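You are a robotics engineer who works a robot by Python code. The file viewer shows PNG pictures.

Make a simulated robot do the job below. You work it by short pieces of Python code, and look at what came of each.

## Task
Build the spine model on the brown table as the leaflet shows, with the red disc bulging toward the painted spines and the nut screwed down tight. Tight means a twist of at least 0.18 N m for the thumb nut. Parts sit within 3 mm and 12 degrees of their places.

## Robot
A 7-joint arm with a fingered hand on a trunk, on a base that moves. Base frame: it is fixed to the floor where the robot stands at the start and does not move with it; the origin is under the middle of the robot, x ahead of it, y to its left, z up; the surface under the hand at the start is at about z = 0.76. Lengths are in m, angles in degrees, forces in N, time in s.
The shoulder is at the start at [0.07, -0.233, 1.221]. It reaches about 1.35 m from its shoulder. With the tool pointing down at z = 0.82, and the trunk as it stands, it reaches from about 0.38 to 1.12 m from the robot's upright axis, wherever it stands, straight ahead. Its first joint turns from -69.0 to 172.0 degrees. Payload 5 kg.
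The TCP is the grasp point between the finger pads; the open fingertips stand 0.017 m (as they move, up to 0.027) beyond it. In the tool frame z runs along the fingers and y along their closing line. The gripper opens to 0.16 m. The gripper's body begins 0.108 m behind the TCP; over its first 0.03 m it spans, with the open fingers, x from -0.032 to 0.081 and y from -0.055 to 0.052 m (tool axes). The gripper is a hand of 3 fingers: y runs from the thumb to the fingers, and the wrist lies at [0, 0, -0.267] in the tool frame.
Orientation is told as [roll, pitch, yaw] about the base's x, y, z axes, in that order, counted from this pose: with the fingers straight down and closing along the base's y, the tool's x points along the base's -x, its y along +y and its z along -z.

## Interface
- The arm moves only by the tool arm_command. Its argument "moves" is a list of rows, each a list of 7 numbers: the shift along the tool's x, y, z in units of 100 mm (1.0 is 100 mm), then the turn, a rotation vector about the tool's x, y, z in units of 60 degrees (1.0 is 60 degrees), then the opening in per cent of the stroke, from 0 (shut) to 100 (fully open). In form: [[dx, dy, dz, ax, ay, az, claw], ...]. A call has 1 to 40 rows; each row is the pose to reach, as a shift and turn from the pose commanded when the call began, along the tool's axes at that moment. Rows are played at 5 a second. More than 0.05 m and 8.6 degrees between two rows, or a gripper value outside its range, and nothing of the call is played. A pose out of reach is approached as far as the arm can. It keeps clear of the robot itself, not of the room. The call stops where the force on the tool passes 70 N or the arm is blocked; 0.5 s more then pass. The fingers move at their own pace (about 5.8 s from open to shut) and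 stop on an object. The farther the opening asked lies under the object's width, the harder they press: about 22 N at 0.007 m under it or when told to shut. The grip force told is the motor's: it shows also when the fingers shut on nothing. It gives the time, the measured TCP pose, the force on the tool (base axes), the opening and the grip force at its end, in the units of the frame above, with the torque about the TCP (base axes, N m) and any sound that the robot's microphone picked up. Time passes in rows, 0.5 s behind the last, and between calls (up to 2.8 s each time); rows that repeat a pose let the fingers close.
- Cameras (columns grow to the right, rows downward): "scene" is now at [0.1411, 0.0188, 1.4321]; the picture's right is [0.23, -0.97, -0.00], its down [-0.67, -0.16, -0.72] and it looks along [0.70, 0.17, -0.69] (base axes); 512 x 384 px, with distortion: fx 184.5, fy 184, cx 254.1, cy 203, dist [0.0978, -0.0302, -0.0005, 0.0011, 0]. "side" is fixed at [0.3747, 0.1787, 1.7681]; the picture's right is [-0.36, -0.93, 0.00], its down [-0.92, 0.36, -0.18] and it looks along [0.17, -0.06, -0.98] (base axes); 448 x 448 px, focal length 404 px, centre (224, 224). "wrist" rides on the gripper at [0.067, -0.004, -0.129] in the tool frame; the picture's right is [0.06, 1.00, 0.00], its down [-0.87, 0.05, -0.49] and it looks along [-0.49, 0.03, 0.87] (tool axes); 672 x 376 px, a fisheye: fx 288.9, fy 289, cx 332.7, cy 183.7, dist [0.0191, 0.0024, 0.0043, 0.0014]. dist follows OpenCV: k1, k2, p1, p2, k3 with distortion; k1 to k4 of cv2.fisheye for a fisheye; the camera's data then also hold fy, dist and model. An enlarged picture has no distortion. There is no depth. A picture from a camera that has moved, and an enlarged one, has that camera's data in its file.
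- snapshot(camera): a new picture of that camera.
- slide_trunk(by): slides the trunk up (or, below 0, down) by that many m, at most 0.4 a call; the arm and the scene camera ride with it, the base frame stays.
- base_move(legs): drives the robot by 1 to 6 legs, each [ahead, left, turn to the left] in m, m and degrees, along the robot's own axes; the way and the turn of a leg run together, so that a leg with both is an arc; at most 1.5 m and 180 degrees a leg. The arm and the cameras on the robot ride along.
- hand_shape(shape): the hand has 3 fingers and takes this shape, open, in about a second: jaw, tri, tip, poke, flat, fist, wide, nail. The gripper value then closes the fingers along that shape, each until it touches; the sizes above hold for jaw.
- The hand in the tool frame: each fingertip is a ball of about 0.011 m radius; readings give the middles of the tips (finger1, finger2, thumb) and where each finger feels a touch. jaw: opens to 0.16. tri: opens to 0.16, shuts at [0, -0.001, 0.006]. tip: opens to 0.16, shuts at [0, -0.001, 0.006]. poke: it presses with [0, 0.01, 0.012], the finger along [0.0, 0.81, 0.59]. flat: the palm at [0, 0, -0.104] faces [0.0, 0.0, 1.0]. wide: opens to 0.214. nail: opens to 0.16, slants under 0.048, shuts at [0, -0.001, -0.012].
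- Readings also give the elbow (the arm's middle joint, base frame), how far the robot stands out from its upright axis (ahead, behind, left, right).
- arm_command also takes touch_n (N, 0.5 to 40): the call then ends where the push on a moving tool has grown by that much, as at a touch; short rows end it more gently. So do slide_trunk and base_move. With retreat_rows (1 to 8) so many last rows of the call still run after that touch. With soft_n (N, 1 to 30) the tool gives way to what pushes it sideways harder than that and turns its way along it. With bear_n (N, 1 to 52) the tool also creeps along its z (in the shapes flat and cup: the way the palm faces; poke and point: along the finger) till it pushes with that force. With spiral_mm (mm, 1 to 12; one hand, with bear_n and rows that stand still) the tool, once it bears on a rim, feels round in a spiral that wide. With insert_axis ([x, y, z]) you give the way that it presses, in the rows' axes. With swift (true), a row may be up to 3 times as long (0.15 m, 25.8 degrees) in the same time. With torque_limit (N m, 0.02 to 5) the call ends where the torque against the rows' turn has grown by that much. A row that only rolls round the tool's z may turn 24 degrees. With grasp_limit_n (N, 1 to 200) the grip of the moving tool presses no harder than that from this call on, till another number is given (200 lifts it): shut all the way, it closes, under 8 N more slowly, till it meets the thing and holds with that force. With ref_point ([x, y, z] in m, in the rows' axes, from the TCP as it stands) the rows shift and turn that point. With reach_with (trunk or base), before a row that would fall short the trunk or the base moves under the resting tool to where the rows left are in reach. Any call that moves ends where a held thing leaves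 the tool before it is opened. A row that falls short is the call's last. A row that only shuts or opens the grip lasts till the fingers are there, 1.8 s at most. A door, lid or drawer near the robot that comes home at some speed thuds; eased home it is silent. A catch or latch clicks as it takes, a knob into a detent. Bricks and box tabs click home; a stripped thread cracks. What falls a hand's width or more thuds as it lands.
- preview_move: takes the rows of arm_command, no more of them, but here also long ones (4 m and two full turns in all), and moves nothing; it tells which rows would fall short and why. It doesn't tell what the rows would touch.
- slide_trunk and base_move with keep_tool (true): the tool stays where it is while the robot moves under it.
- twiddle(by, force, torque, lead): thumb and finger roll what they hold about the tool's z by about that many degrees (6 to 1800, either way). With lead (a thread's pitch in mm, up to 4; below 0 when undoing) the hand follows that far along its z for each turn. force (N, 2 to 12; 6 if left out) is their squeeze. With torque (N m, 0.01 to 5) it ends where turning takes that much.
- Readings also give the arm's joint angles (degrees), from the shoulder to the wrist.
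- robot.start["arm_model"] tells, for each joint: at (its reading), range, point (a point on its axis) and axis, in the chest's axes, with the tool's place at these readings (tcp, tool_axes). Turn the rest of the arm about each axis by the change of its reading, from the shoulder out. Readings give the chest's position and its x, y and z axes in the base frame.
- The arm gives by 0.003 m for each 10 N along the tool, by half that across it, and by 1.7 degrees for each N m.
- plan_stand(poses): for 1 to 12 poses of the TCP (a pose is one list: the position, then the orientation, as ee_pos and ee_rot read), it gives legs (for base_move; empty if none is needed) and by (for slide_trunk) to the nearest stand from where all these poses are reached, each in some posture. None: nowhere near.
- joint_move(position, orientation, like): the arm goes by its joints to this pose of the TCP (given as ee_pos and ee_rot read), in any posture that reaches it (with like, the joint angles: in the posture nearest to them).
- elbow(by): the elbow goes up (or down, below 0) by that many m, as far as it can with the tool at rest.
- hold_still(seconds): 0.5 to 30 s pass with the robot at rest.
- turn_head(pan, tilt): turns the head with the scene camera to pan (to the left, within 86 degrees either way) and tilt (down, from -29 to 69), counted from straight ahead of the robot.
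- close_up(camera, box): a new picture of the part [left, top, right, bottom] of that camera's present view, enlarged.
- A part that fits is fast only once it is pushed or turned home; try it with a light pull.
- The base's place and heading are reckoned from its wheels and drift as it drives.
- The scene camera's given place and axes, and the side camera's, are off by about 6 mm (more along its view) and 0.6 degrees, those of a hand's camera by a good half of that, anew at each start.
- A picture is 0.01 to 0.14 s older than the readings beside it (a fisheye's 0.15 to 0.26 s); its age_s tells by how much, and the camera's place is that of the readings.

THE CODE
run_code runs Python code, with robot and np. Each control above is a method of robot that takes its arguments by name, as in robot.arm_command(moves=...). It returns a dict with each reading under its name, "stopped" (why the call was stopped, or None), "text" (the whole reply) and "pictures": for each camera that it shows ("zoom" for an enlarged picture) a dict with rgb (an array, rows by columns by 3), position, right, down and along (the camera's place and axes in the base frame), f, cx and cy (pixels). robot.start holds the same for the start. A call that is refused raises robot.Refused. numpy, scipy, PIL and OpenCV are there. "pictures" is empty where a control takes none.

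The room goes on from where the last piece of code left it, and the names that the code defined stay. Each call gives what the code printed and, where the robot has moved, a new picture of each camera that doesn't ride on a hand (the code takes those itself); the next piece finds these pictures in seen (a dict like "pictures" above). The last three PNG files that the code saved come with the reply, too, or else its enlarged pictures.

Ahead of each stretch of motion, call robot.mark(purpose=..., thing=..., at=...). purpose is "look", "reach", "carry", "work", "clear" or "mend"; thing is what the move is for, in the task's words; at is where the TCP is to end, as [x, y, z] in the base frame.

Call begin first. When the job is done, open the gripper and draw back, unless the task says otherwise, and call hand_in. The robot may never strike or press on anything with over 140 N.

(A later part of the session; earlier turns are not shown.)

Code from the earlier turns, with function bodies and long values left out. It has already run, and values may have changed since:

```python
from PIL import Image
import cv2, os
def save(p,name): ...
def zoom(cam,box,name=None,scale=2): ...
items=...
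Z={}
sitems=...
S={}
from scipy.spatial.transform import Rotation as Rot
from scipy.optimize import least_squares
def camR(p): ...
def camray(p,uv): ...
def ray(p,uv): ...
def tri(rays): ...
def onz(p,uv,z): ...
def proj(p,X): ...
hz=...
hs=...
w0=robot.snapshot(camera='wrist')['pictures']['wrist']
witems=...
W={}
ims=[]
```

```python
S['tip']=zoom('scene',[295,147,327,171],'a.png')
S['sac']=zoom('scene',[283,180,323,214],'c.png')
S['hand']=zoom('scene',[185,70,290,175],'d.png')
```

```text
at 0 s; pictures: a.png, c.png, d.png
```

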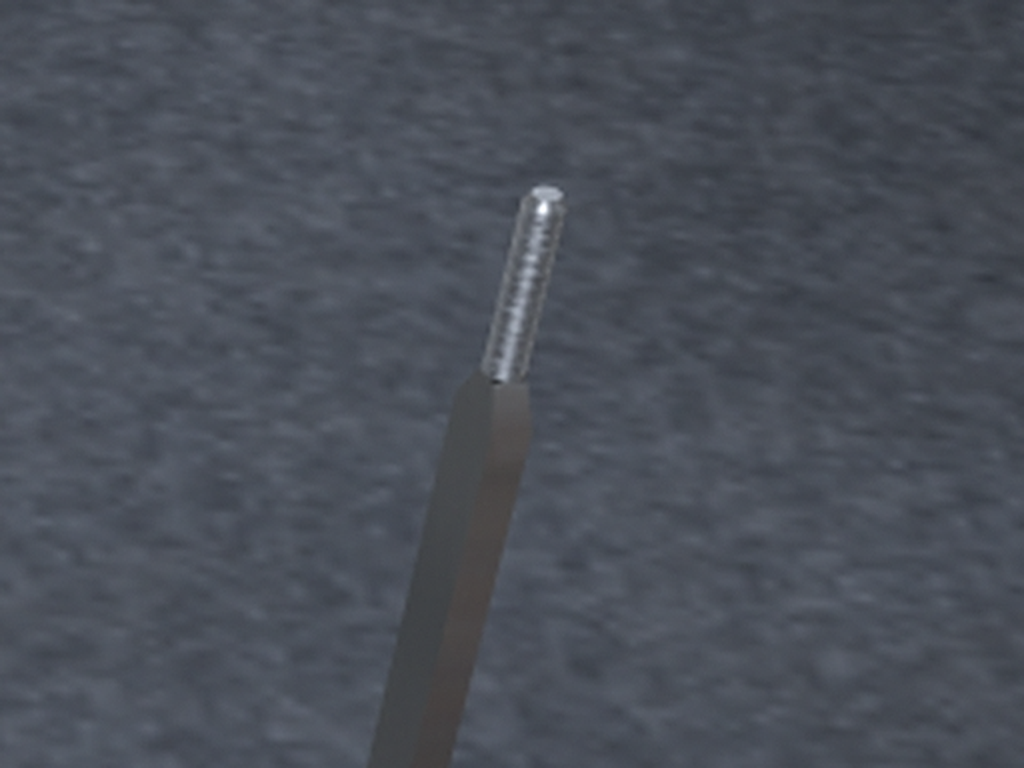

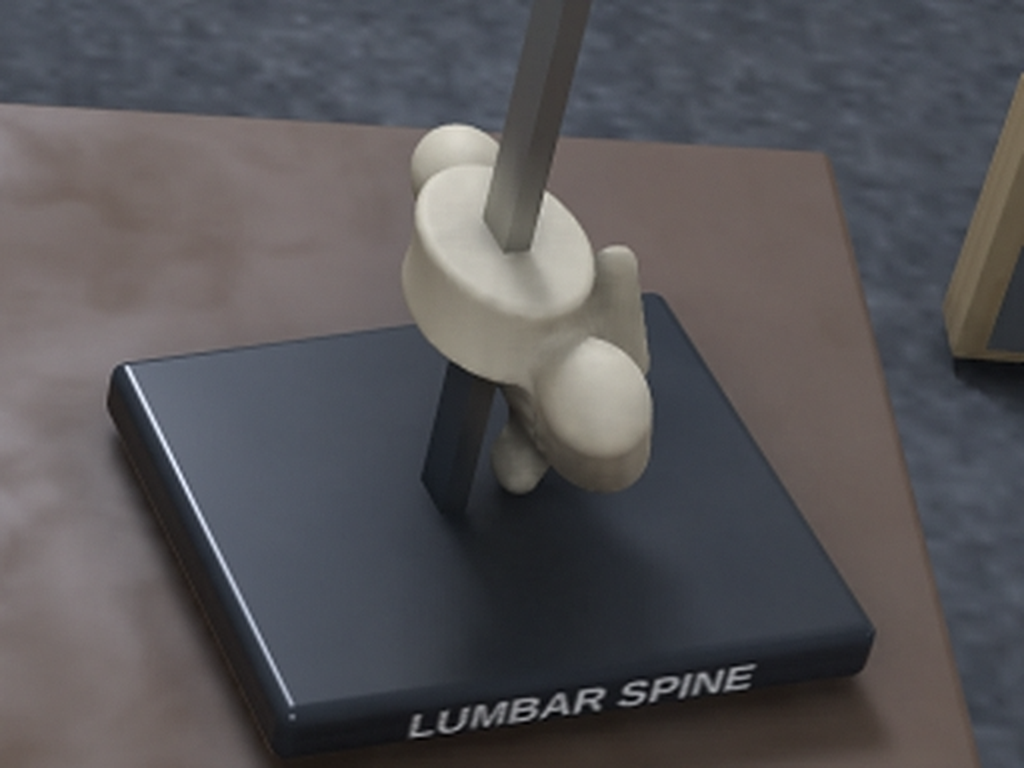

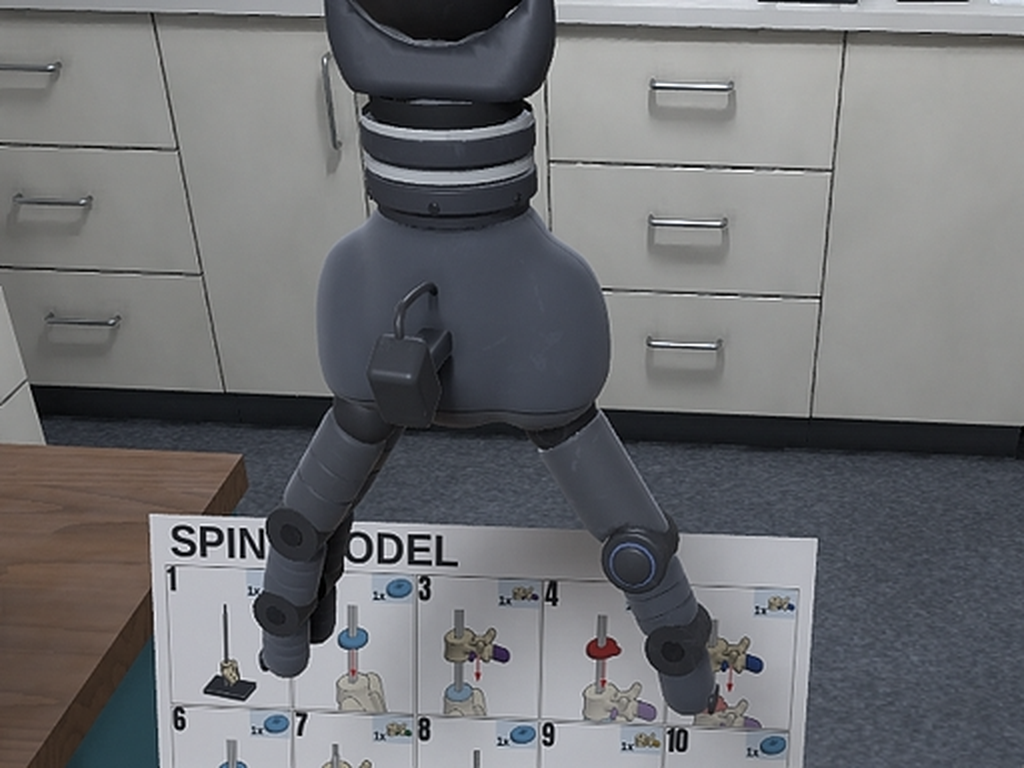

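```python
hw={'purple':(356.5,426.5),'red':(1040-672,345.5),'yellow':(395,1018.5-672),'orange':(1077.5-672,1038-672),'d1':(346.5,353),'d2':(1008.5-672,346),'d4':(318.5,1001.5-672),'washer':(1008.5-672,1024.5-672),'blue':(288,1699-1344)}
Z['stand']=zoom('side',[200,50,280,130])
S['leaf']=zoom('scene',[185,135,285,215])
def corr(p,c):
    q=dict(p); Rm=Rot.from_rotvec(c[3:]).as_matrix()@camR(p)
    q['position']=np.array(p['position'])+c[:3]; q['right'],q['down'],q['along']=Rm.T; return q
keys=list(hz)
obs={k:[('z',Z[k],hz[k]),('s',S[k],hs[k])]+([('w',W[k],hw[k])] if k in hw else []) for k in keys}
def res(x):
    C={'z':x[0:6],'s':x[6:12],'w':x[12:18]}; P=x[18:].reshape(-1,3); r=[]
    for k,X in zip(keys,P):
        for c,p,uv in obs[k]:
            o,d=ray(corr(p,C[c]),uv); r+=list(np.cross(X-o,d)/0.0002)
    for c,s in (('z',1),('s',1),('w',0.55)):
        r+=list(C[c][:3]/(0.004*s))+list(C[c][3:]/(np.radians(0.4)*s))
    zs=[P[keys.index(k)][2] for k in ['d1','d2','d3','d4','red']]
    r+=list((np.array(zs)-np.mean(zs))/0.0003)
    return np.array(r)
x0=np.r_[np.zeros(18),np.concatenate([tri([ray(p,uv) for c,p,uv in obs[k]])[0] for k in keys])]
sol=least_squares(res,x0,x_scale=0.001)
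x=sol.x; C={'z':x[0:6],'s':x[6:12],'w':x[12:18]}; P0=dict(zip(keys,x[18:].reshape(-1,3)))
print(sol.cost)
for c in C: print(c,C[c][:3]*1000,np.degrees(C[c][3:]))
for k in P0: print(k,P0[k])
zs_=corr(Z['stand'],C['z']); ss_=corr(S['sac'],C['s'])
for n,a,b in [('rod corner on sacrum',(438,291),(503,251)),('rod corner2',(399,259),(484,217)),('rodcorner3',(455,275),(530,249)),('rod base',(428,468),(441,516)),('corner near',(427,767),(292,716)),('corner left',(78,451),(124,369)),('corner right',(815,383),(870,630))]:
    print(n,*tri([ray(zs_,np.array(a)/2),ray(ss_,np.array(b)/2)]))
sl=corr(S['leaf'],C['s']); ww=corr(w0,C['w'])
for n,a,b in [('leaf TR',(461,45),(243,336)),('leaf BR',(442,342),(254,157)),('leaf BL',(50,325),(483,137))]:
    print(n,*tri([ray(sl,a),ray(ww,b)]))
```

```text
4.277900396207787
z [ 0.739  -0.6899  1.414 ] [0.0776 0.1048 0.257 ]
s [ 0.2318  1.3217 -1.7514] [-0.408  -0.2027  0.2032]
w [-0.2936 -0.1911  0.102 ] [-0.1724 -0.0541 -0.1189]
purple [ 0.7368 -0.064   0.7954]
red [ 0.581  -0.1128  0.7786]
yellow [0.6157 0.0828 0.7954]
orange [0.7079 0.1797 0.7958]
d1 [0.7335 0.0816 0.7786]
d2 [0.6704 0.2924 0.7787]
d3 [0.5472 0.2067 0.7787]
d4 [0.5345 0.4113 0.7786]
washer [0.6036 0.2104 0.7804]
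nut [0.5388 0.147  0.784 ]
green [0.5359 0.2925 0.7961]
blue [0.6746 0.3836 0.7964]
rod corner on sacrum [ 0.8543 -0.0445  0.8658] [0.16, 0.16]
rod corner2 [ 0.8645 -0.0397  0.8659] [0.16, 0.16]
rodcorner3 [ 0.8569 -0.0498  0.8652] [0.14, 0.14]
rod base [ 0.8538 -0.0448  0.7892] [0.14, 0.14]
corner near [ 0.7854 -0.018   0.7872] [0.01, 0.01]
corner left [0.8881 0.0298 0.7875] [0.15, 0.15]
corner right [ 0.8423 -0.1382  0.7871] [0.07, 0.07]
leaf TR [0.9559 0.1039 1.0325] [0.73, 0.73]
leaf BR [0.8052 0.0782 0.7807] [1.05, 1.05]
leaf BL [0.7384 0.4887 0.7727] [0.55, 0.55]
at 0 s; pictures: 048_zoom.png, 049_zoom.png
```

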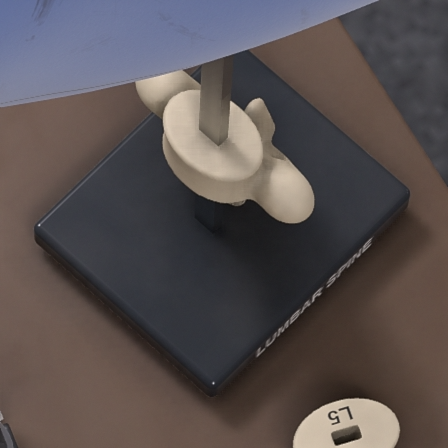

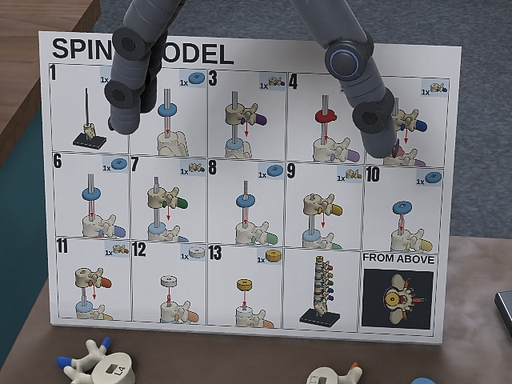

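```python
ROD=np.array([0.8607,-0.0448])
def zat(p,uv,xy=None):
    xy=ROD if xy is None else xy
    o,d=ray(p,uv); t=np.dot(xy-o[:2],d[:2])/np.dot(d[:2],d[:2]); return o+t*d
st=corr(S['tip'],C['s'])
for n,uv in [('top',(546,193)),('shoulder',(504,373)),('full',(488,450))]: print(n,zat(st,np.array(uv)/2))
print('long dir',np.degrees(np.arctan2(0.0298+0.018,0.8881-0.7854)),'post dir',np.degrees(np.arctan2(-0.1382+0.018,0.8423-0.7854)))
def rect(p,c,half=0.05,n=400,ex=(0,-1,0),ey=(-1,0,0)):
    g=(np.arange(n)+0.5-n/2)*2*half/n; U,V=np.meshgrid(g,g)
    X=np.array(c)+U.reshape(-1,1)*np.array(ex)+V.reshape(-1,1)*np.array(ey)
    uv=proj(p,X).reshape(n,n,2).astype(np.float32)-0.5
    return cv2.remap(p['rgb'],uv[...,0],uv[...,1],cv2.INTER_CUBIC)
def hsvmask(im,kind):
    h=cv2.cvtColor(im,cv2.COLOR_RGB2HSV).astype(int); H,Sa,V=h[...,0],h[...,1],h[...,2]
    return {'disc':(H>92)&(H<115)&(Sa>50)&(V>85),'red':((H<5)|(H>172))&(Sa>140)&(V>70),'purple':(H>125)&(H<150)&(Sa>90),'yellow':(H>17)&(H<30)&(Sa>150)&(V>90),'orange':(H>5)&(H<14)&(Sa>160)&(V>110),'green':(H>55)&(H<80)&(Sa>80),'blue':(H>108)&(H<122)&(Sa>120)}[kind].astype(np.uint8)
YAW={}
for k in ['d1','d2','d3','d4','red']:
    c=P0[k]-[0,0,0.004]; im=rect(corr(Z[k],C['z']),c,0.03,600); m=hsvmask(im,'red' if k=='red' else 'disc')
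    cs,_=cv2.findContours(m,cv2.RETR_EXTERNAL,cv2.CHAIN_APPROX_NONE); cc=max(cs,key=cv2.contourArea)
    e=cv2.fitEllipse(cc); print(k,np.array(e[0])/10-30,np.array(e[1])/10,'long axis yaw',-e[2]); YAW[k]=-e[2]
for k in ['purple','blue','green','yellow','orange']:
    c=P0[k]-[0,0,0.008]; im=rect(corr(Z[k],C['z']),c,0.07,700); m=hsvmask(im,k)
    n,lab,stt,cen=cv2.connectedComponentsWithStats(m); idx=np.argsort(-stt[1:,4])[:3]+1
    pts=np.array([[-(cen[i][1]-350),-(cen[i][0]-350)] for i in idx])*0.2
    j=np.argmax(np.linalg.norm(pts,axis=1)); o=np.delete(pts,j,0); d=o[0]-o[1]; nrm=np.array([d[1],-d[0]]); nrm*=np.sign(nrm@pts[j])
    YAW[k]=np.degrees(np.arctan2(nrm[1],nrm[0])); print(k,'posterior yaw',YAW[k],np.degrees(np.arctan2(pts[j][1],pts[j][0])))
ims=[]
for k in keys:
    a=np.radians(YAW.get(k,0)+(90 if k in ['d1','d2','d3','d4','red'] else 0))
    im=rect(corr(Z[k],C['z']),P0[k],0.04,400,ex=(np.sin(a),-np.cos(a),0),ey=(-np.cos(a),-np.sin(a),0)).copy()
    for g in range(0,400,50): im[g,::3]=(0,255,0); im[::3,g]=(0,255,0)
    ims.append(im)
Image.fromarray(np.vstack([np.hstack(ims[0:4]),np.hstack(ims[4:8]),np.hstack(ims[8:12])])).save('a.png')
```

```text
top [ 0.8607 -0.0451  1.0608]
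shoulder [ 0.8607 -0.0453  1.034 ]
full [ 0.8606 -0.0456  1.0222]
long dir 24.958836871083104 post dir -64.66816900773715
d1 [0.3418 0.0981] [32.3535 46.0755] long axis yaw -156.16612243652344
d2 [ 0.0046 -0.154 ] [33.0964 45.4777] long axis yaw -70.5483169555664
d3 [ 0.0858 -0.3998] [32.4314 45.3571] long axis yaw -89.82815551757812
d4 [ 0.0553 -0.0008] [32.3865 45.9128] long axis yaw -174.47161865234375
red [ 0.5989 -1.6199] [36.9215 44.4245] long axis yaw -95.38529968261719
purple posterior yaw 176.5811915711112 175.54139784258865
blue posterior yaw 83.31348203109881 85.01472467561801
green posterior yaw 35.83910048137142 35.90690167816968
yellow posterior yaw -73.38150256403905 -74.31914937265137
orange posterior yaw -87.2653949278479 -89.31655234766805
at 0 s; pictures: a.png
```

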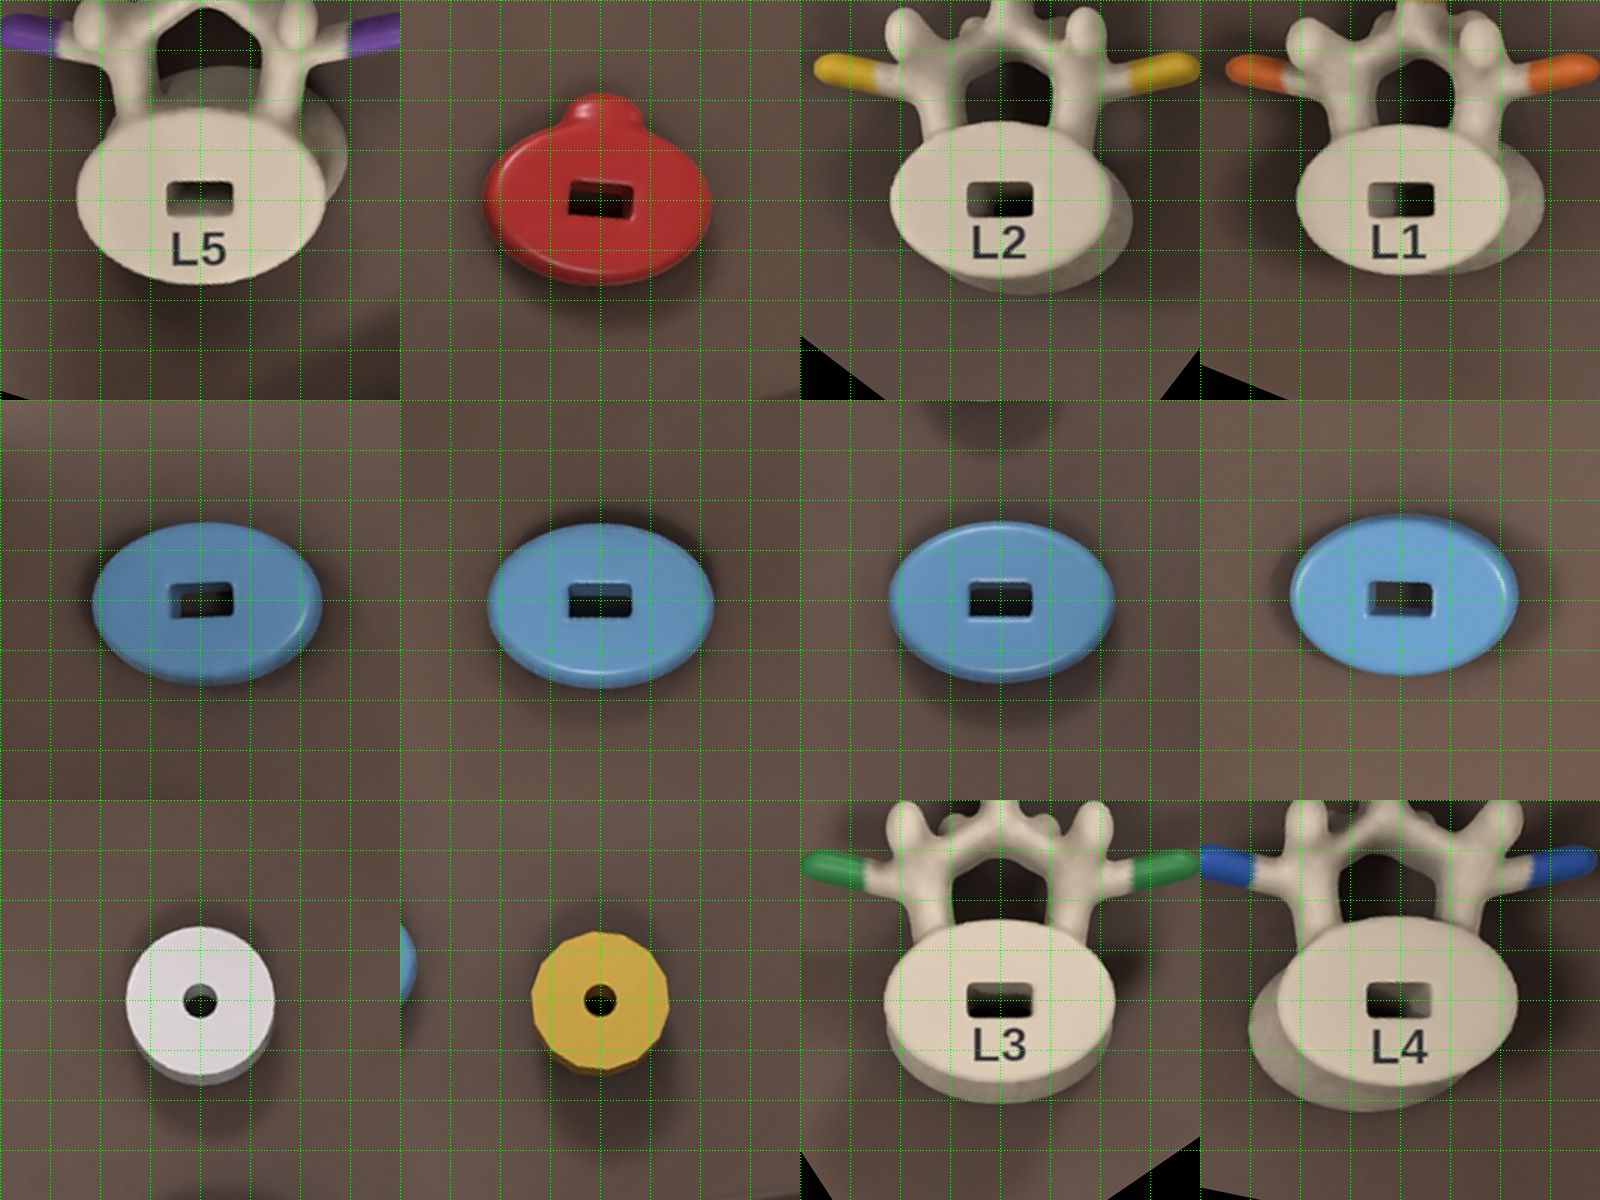

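```python
robot.mark(purpose='reach',thing='blue disc',at=[0.670,0.292,0.788])
last=robot.hand_shape(shape='tip'); print(last['text'])
print(last.keys())
z=zoom('scene',[185,70,290,175],'a.png')
w=robot.snapshot(camera='wrist')['pictures']['wrist']; Image.fromarray(w['rgb']).resize((1344,752),Image.LANCZOS).save('b.png')
```

```text
time: 0.9
ee_pos: [0.6614, 0.2097, 1.1037]
ee_rot: [0.1, 0.2, 0.0]
wrist_force: [-0.5, -0.5, 0.4]
ft_torque: [-0.01, 0.03, 0.03]
width: 0.1601
grip_force: 0.0
shape: tip
fingertips: [[0.0146, 0.0902, 0.0068], [-0.0146, 0.0899, 0.0079], [-0.0004, -0.092, 0.0046]]
joint angles: [117.9, 1.8, -95.5, 93.3, -83.7, 27.4, 91.6]
elbow: [0.5681, -0.2147, 1.4814]
trunk travel left (down, up): [-0.611, 0.329]
robot x, y, heading: [-0.0002, 0.0009, -0.1]
stands out: [0.714, 0.28, 0.312, 0.311]
chest position: [0.0055, -0.0013, 1.2209]
chest axes: [[1.0, 0.0, -0.0047], [0.0, 1.0, 0.0011], [0.0047, -0.0011, 1.0]]
head pan, tilt: [13.5, 43.4]
dict_keys(['stopped', 'text', 'time', 'ee_pos', 'ee_rot', 'wrist_force', 'ft_torque', 'width', 'grip_force', 'shape', 'fingertips', 'joint angles', 'elbow', 'trunk travel left (down, up)', 'robot x, y, heading', 'stands out', 'chest position', 'chest axes', 'head pan, tilt', 'pictures'])
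at 1 s; pictures: scene, side, a.png, b.png
```

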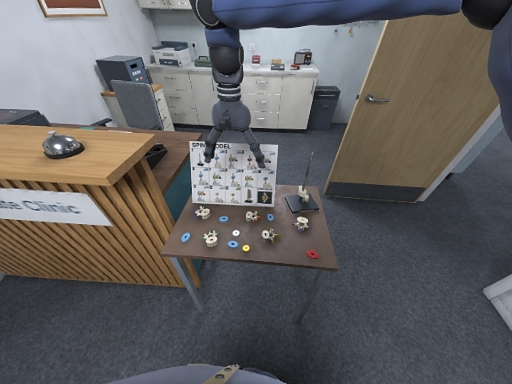

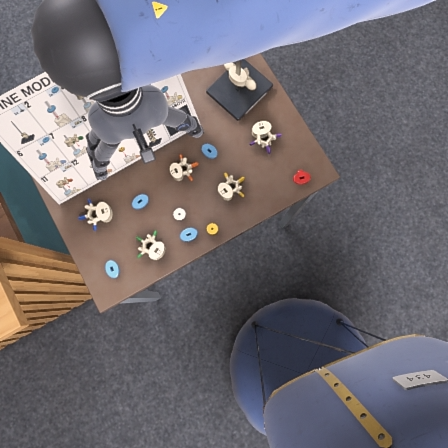

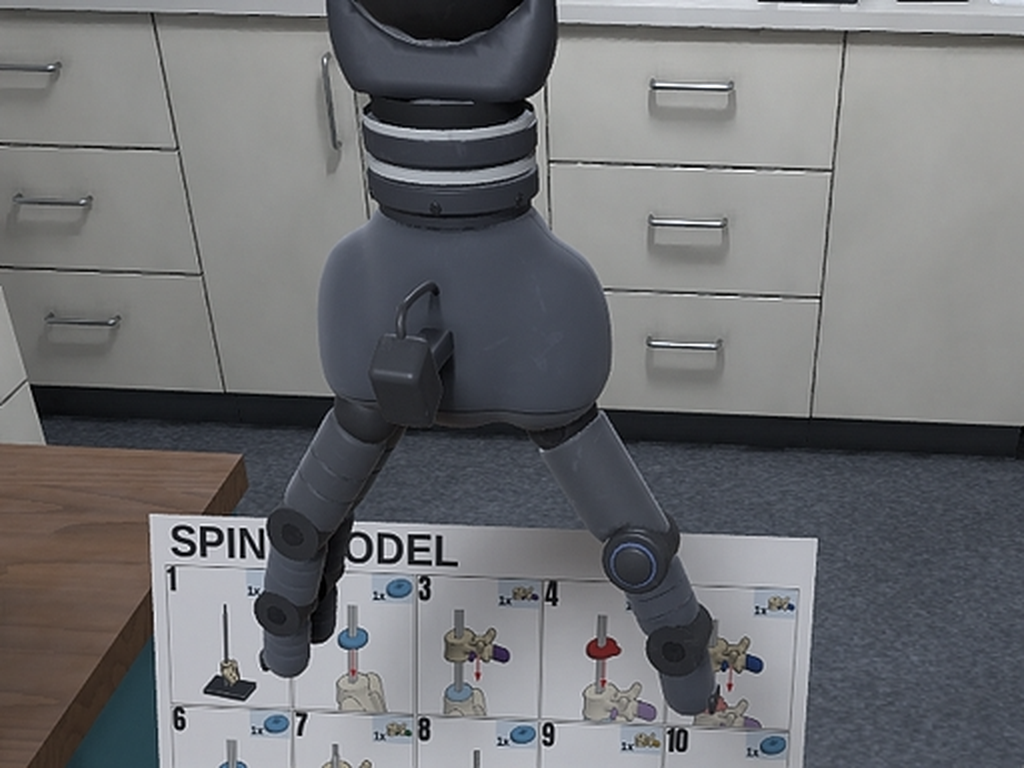

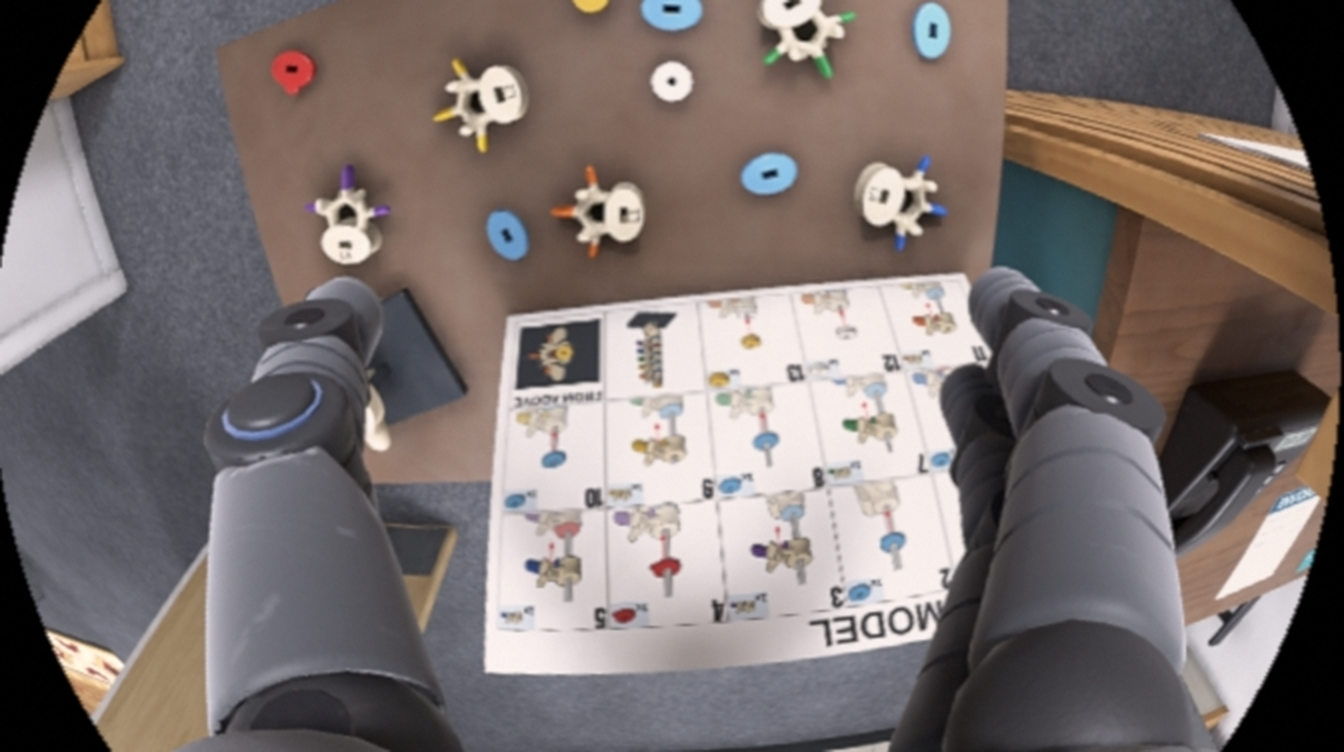

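```python
from scipy.interpolate import PchipInterpolator
R0=np.diag([-1.,1,-1])
def Rof(e): return Rot.from_euler('xyz',e,degrees=True).as_matrix()@R0
def eof(Rm): return Rot.from_matrix(Rm@R0).as_euler('xyz',degrees=True)
class St: pass
G=St(); G.last=last; G.Rc=Rof([0,0.1,0]); G.e=np.array([0,0.1,0.]); G.claw=100.
def pos(): return np.array(G.last['ee_pos'],float)
def rows_from(ps,es,cl):
    p0=pos(); rows=[]
    for p,e,c in zip(ps,es,cl):
        d=G.Rc.T@(np.array(p)-p0)/0.1; a=Rot.from_matrix(G.Rc.T@Rof(e)).as_rotvec(degrees=True)/60
        rows.append([float(v) for v in (*d,*a,c)])
    return rows
def smooth_path(wps,step=0.03,astep=7.0,cut=0.04,nmin=3):
    """wps: list of (pos, euler); corners are rounded, speed eases in and out"""
    Q=[np.r_[pos(),G.e]]+[np.r_[np.array(p,float),np.array(e,float)] for p,e in wps]
    pts=[Q[0]]
    for i in range(1,len(Q)-1):
        a,b,c=Q[i-1],Q[i],Q[i+1]
        fa=min(0.5,cut/max(np.linalg.norm((a-b)[:3]),1e-6)); fc=min(0.5,cut/max(np.linalg.norm((c-b)[:3]),1e-6))
        A=b+(a-b)*fa; Cc=b+(c-b)*fc
        for t in np.linspace(0,1,15): pts.append((1-t)**2*A+2*t*(1-t)*b+t*t*Cc)
    pts.append(Q[-1]); pts=np.array(pts); d=np.diff(pts,axis=0)
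    cost=np.maximum(np.linalg.norm(d[:,:3],axis=1)/step,np.linalg.norm(d[:,3:],axis=1)/astep)+1e-9
    s=np.r_[0,np.cumsum(cost)]; n=max(nmin,int(np.ceil(s[-1]+2.2)))
    v=np.minimum(1,np.minimum(np.arange(1,n+1),np.arange(n,0,-1))/3.); t=np.cumsum(v)/v.sum()*s[-1]
    out=np.array([np.interp(t,s,pts[:,j]) for j in range(6)]).T
    return out[:,:3],out[:,3:]
def brief(r):
    print('t',r['time'],'pos',r['ee_pos'],'rot',r['ee_rot'],'F',r['wrist_force'],'T',r['ft_torque'],'w',r['width'],'grip',r['grip_force'],'stopped',r['stopped'])
    std={'stopped','text','time','ee_pos','ee_rot','wrist_force','ft_torque','width','grip_force','shape','elbow','robot x, y, heading','stands out','chest position','chest axes','head pan, tilt','pictures'}
    print('   ',{k:v for k,v in r.items() if k not in std})
def play(ps,es,cl,**kw):
    if np.isscalar(cl): cl=[cl]*len(ps)
    r=robot.arm_command(moves=rows_from(ps,es,cl),**kw)
    G.last=r; G.claw=cl[-1]
    if r['stopped'] and np.abs(np.array(es[-1])-G.e).max()>1.0:
        e=np.array(r['ee_rot'],float); e[2]+=360*np.round(((es[-1][2]+G.e[2])/2-e[2])/360); G.e=e
    else: G.e=np.array(es[-1],float)
    G.Rc=Rof(G.e); brief(r); return r
def go(wps,claw=None,preview=False,step=0.03,astep=7.0,cut=0.04,nmin=3,**kw):
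    ps,es=smooth_path(wps,step,astep,cut,nmin); c=G.claw if claw is None else claw
    if preview:
        r=robot.preview_move(moves=rows_from(ps,es,[c]*len(ps))); print(len(ps),r['text']); return r
    return play(ps,es,c,**kw)
d1=P0['d1']
go([([d1[0],d1[1],0.90],[0,0,26]),([d1[0],d1[1],0.83],[0,0,26])],25,preview=True)
go([([d1[0],d1[1],0.79],[0,0,26]),([0.78,0.03,1.13],[0,0,25]),([*ROD,1.16],[0,0,25]),([*ROD,0.96],[0,0,25])],25,preview=True,step=0.045)
for yw in (-65,115): go([([*ROD,1.16],[0,0,yw]),([*ROD,0.96],[0,0,yw])],25,preview=True,step=0.045)
```

```text
13 every row is in reach
fingertips at the last pose, as now bent (base frame): [[0.68, 0.157, 0.824], [0.707, 0.17, 0.824], [0.773, 0.0, 0.826]]
24 every row is in reach
fingertips at the last pose, as now bent (base frame): [[0.808, 0.032, 0.954], [0.835, 0.044, 0.954], [0.899, -0.127, 0.956]]
16 every row is in reach
fingertips at the last pose, as now bent (base frame): [[0.935, 0.008, 0.954], [0.948, -0.019, 0.954], [0.776, -0.083, 0.956]]
23 every row is in reach
fingertips at the last pose, as now bent (base frame): [[0.785, -0.095, 0.954], [0.772, -0.068, 0.954], [0.943, -0.005, 0.956]]
at 1 s; pictures: scene, side
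```

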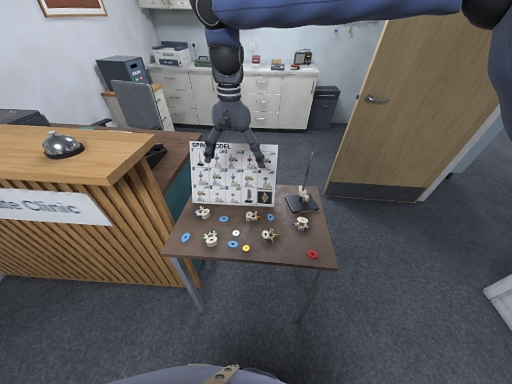

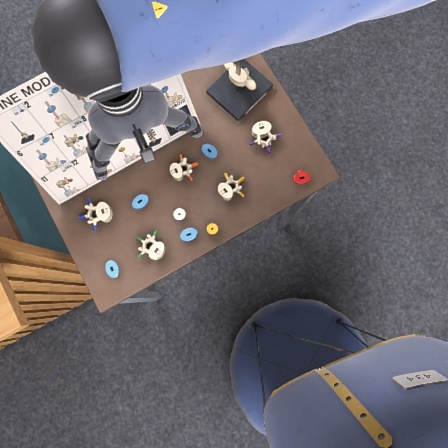

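```python
def wsnap(name=None):
    w=robot.snapshot(camera='wrist')['pictures']['wrist']
    if name: Image.fromarray(w['rgb']).resize((1344,752),Image.LANCZOS).save(name)
    return w
robot.mark(purpose='reach',thing='blue disc',at=[float(d1[0]),float(d1[1]),0.788])
go([([d1[0]-0.005,d1[1]+0.01,0.97],[0,0,26])],25,step=0.022)
w1=wsnap('a.png'); print(G.last['text'])
```

```text
t 4.3 pos [0.7287, 0.0939, 0.969] rot [-0.1, -0.2, 25.8] F [0.4, 0.2, -0.4] T [-0.02, 0.01, 0.03] w 0.0396 grip 0.2 stopped None
    {'fingertips': [[0.0158, 0.0302, 0.0075], [-0.0152, 0.0301, 0.0072], [0.0005, -0.0316, 0.0042]], 'joint angles': [118.0, 9.2, -114.8, 99.2, -66.1, 23.6, 63.2], "joints allow a turn about the tool's z of": [110.0, -250.0], 'trunk travel left (down, up)': [-0.611, 0.329]}
time: 4.3
ee_pos: [0.7287, 0.0939, 0.969]
ee_rot: [-0.1, -0.2, 25.8]
wrist_force: [0.4, 0.2, -0.4]
ft_torque: [-0.02, 0.01, 0.03]
width: 0.0396
grip_force: 0.2
shape: tip
fingertips: [[0.0158, 0.0302, 0.0075], [-0.0152, 0.0301, 0.0072], [0.0005, -0.0316, 0.0042]]
joint angles: [118.0, 9.2, -114.8, 99.2, -66.1, 23.6, 63.2]
elbow: [0.5716, -0.2893, 1.473]
joints allow a turn about the tool's z of: [110.0, -250.0]
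trunk travel left (down, up): [-0.611, 0.329]
robot x, y, heading: [-0.0002, 0.0009, -0.1]
stands out: [0.778, 0.28, 0.28, 0.371]
chest position: [0.0065, -0.0022, 1.2199]
chest axes: [[1.0, 0.0, -0.0048], [0.0, 1.0, 0.0017], [0.0048, -0.0017, 1.0]]
head pan, tilt: [13.5, 43.4]
at 4 s; pictures: scene, side, a.png
```

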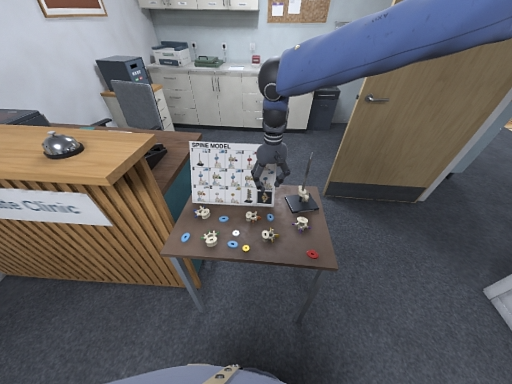

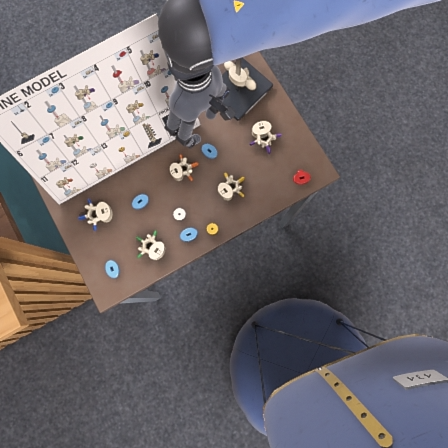

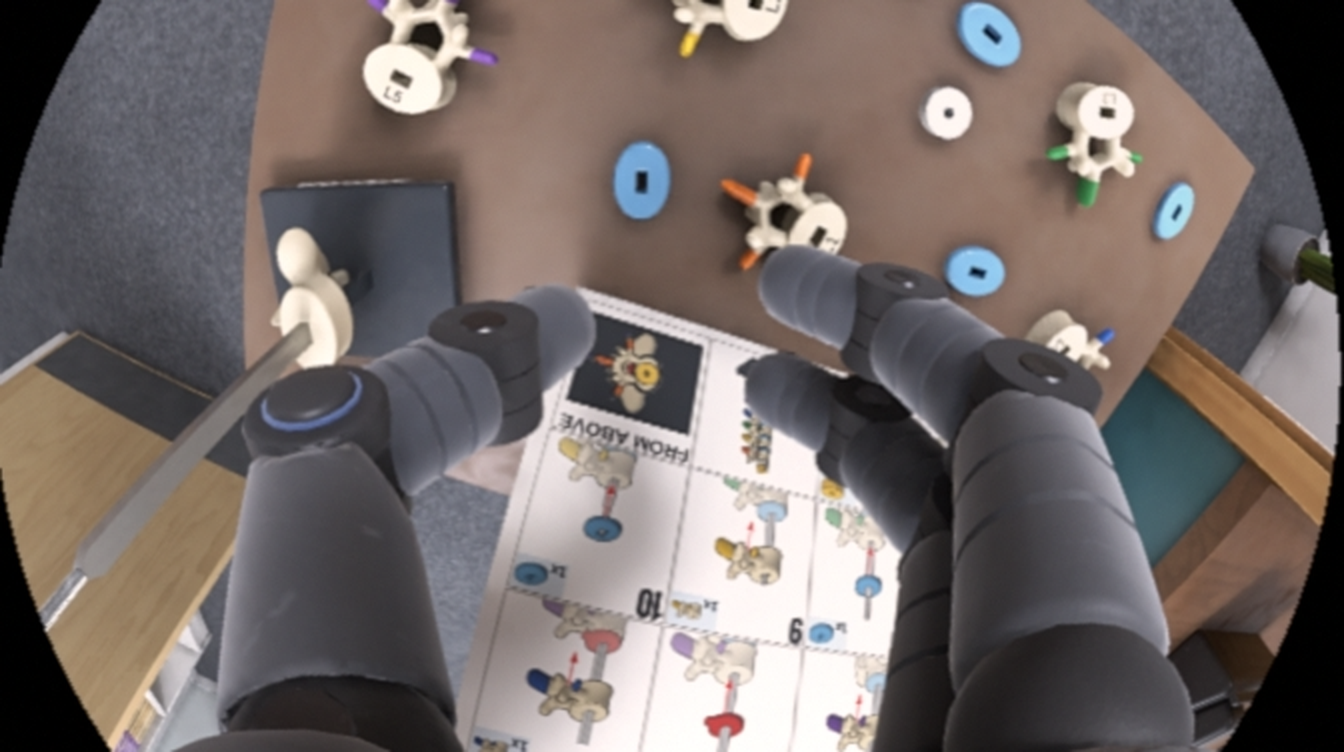

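```python
CAMK={'side':'z','scene':'s','wrist':'w'}
# corrections kept in each camera's own axes
CC={}
for c,p in (('z',Z['red']),('s',S['red']),('w',W['red'])):
    Rm=camR(p); CC[c]=np.r_[Rm.T@C[c][:3],Rm.T@C[c][3:]]
def cal(p,c=None):
    c=CC[p['cam']] if c is None else c
    q=dict(p); Rm=camR(p); q['position']=np.array(p['position'])+Rm@c[:3]
    q['right'],q['down'],q['along']=(Rm@Rot.from_rotvec(c[3:]).as_matrix()).T; return q
for D,c in ((Z,'z'),(S,'s'),(W,'w')):
    for k in D: D[k]['cam']=c; D[k]['t']=0.0
FULL={}
def full(cam):
    if cam not in FULL or FULL[cam]['t']!=G.last['time']:
        p=robot.snapshot(camera=cam)['pictures'][cam]; p['cam']=CAMK[cam]; p['t']=G.last['time']; FULL[cam]=p
    return FULL[cam]
def zoomat(cam,X,half=0.03,name=None):
    f=cal(full(cam)); H,Wd=f['rgb'].shape[:2]; u,v=proj(f,X)[0]
    r=max(8,f['f']*half/np.linalg.norm(np.array(X)-f['position'])*(1.0 if cam=='wrist' else 1.1))
    if not(3<u<Wd-3 and 3<v<H-3): return None
    z=zoom(cam,[max(0,round(u-r)),max(0,round(v-r)),min(Wd,round(u+r)),min(H,round(v+r))],name,scale=1 if cam=='wrist' else 2)
    z['cam']=CAMK[cam]; z['t']=G.last['time']; return z
def slot(p,X,yaw,round_=False,thr=0.86):
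    """finds the hole's rim in a view rectified on the top face; yaw = heading of the slot's long side"""
    a=np.radians(yaw); ex=np.array([np.cos(a),np.sin(a),0]); ey=np.array([np.sin(a),-np.cos(a),0])
    im=rect(p,X,0.015,300,ex,ey); g=cv2.GaussianBlur(im.astype(np.float32).mean(2),(0,0),1.0)
    ref=np.median(g[50:250,50:250]); m=(g<thr*ref).astype(np.uint8)
    n,lab,stt,cen=cv2.connectedComponentsWithStats(m)
    c=[i for i in range(1,n) if 1500<stt[i,4]<16000 and stt[i,0]>0 and stt[i,1]>0 and stt[i,0]+stt[i,2]<300 and stt[i,1]+stt[i,3]<300]
    im=im.copy()
    if not c: return None,None,None,im
    i=min(c,key=lambda i:np.linalg.norm(cen[i]-150)); hull=cv2.convexHull(cv2.findNonZero((lab==i).astype(np.uint8)))
    M=cv2.moments(hull); cx,cy=M['m10']/M['m00'],M['m01']/M['m00']
    ang=0.5*np.degrees(np.arctan2(2*M['mu11'],M['mu20']-M['mu02'])); rr=cv2.minAreaRect(hull)
    cv2.polylines(im,[hull],True,(0,255,0),1)
    return np.array(X)+ex*(cx+0.5-150)*1e-4+ey*(cy+0.5-150)*1e-4, yaw-ang, np.sort(np.array(rr[1])+1)[::-1]/10, im
LY={k:(YAW[k] if k in ['d1','d2','d3','d4','red'] else YAW.get(k,0)+90) for k in keys}
OBS=[]
def mont(ims,nc=6,name='a.png'):
    ims=list(ims)
    while len(ims)%nc: ims.append(np.zeros_like(ims[0]))
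    Image.fromarray(np.vstack([np.hstack(ims[i:i+nc]) for i in range(0,len(ims),nc)])).save(name)
def observe(k,p,ims):
    X,yw,sz,im=slot(cal(p),P0[k],LY[k]); cv2.putText(im,k+p['cam'],(5,20),0,0.7,(255,0,255),2); ims.append(cv2.resize(im,(200,200),interpolation=cv2.INTER_AREA))
    if X is None: print(k,p['cam'],'none'); return
    print(len(OBS),k,p['cam'],np.round((X-P0[k])[:2]*1000,2),round(yw,1),np.round(sz,1))
    OBS.append((k,{a:b for a,b in p.items() if a!='rgb'},proj(cal(p),X)[0]))
ims=[]
for k in keys:
    for D in (Z,S,W):
        if k in D: observe(k,D[k],ims)
for k in ['purple','d1','d2','d3','d4','washer','green']:
    observe(k,zoomat('wrist',P0[k]),ims)
mont(ims,8)
zoomat('scene',pos()+[0,0,0.03],0.07,'b.png');
```

```text
0 purple z [-0.19 -0.01] 267.5 [13.8  7.5]
1 purple s [-0.05  0.  ] 266.9 [13.9  7.7]
2 purple w [0.13 0.05] 267.3 [13.9  7.5]
3 red z [-0.1  -0.03] -99.7 [13.5  7.4]
4 red s [-0.27  0.28] -99.9 [13.5  8. ]
5 red w [0.34 0.07] -99.9 [13.5  7.4]
6 yellow z [-0.03 -0.02] 16.8 [13.7  7.6]
7 yellow s [-0.08 -0.1 ] 16.4 [14.3  7.8]
8 yellow w [ 0.2  -0.08] 17.0 [13.5  7.7]
9 orange z [-0.31  0.02] 3.2 [13.8  7.6]
10 orange s [-0.07  0.02] 3.2 [14.2  7.6]
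11 orange w [-0.01  0.05] 2.9 [13.6  7.5]
12 d1 z [-0.33 -0.03] -153.2 [13.3  7.5]
13 d1 s [-0.1  -0.03] -153.5 [13.5  7.9]
14 d1 w [-0.04  0.04] -153.0 [13.3  7.5]
15 d2 z [-0.25 -0.01] -70.8 [13.5  7.4]
16 d2 s [0.24 0.09] -70.5 [13.6  7.9]
17 d2 w [-0.05  0.07] -71.0 [13.5  7.4]
18 d3 z [ 0.06 -0.02] -90.3 [13.5  7.3]
19 d3 s [ 0.21 -0.01] -90.2 [14.1  8.2]
20 d4 z [ 0.   -0.12] -176.4 [13.4  7.6]
21 d4 s [0.27 0.02] -175.9 [13.7  7.6]
22 d4 w [0.08 0.  ] -175.4 [13.3  7.6]
23 washer z [-0.19 -0.06] 84.0 [7.2 7.2]
24 washer s [-0.17 -0.13] 13.0 [7.5 7.3]
25 washer w [ 0.05 -0.06] 102.1 [7.2 7.1]
26 nut z [-0.14 -0.08] 51.6 [6.9 6.8]
27 nut s [-0.1  -0.11] 15.1 [7. 7.]
28 green z [-0.06 -0.13] 125.6 [13.8  7.6]
29 green s [-0.15 -0.24] 125.6 [14.   7.9]
30 blue z [-0.21 -0.11] 172.8 [13.4  7.7]
31 blue s [-0.14  0.01] 173.9 [13.4  7.8]
32 blue w [ 0.17 -0.06] 173.1 [13.4  7.7]
33 purple w [-1.39 -1.22] 266.7 [13.6  7.4]
34 d1 w [-1.47 -2.05] -153.2 [13.1  7.5]
35 d2 w [-1.16 -2.91] -70.0 [13.4  7.5]
36 d3 w [-0.29 -2.45] -89.8 [13.5  7.3]
37 d4 w [-0.69 -2.86] -175.7 [13.4  7.5]
38 washer w [-0.65 -2.8 ] 96.2 [7.1 7.1]
39 green w [-0.33 -3.14] 125.6 [13.9  7.4]
at 4 s; pictures: a.png, b.png
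```

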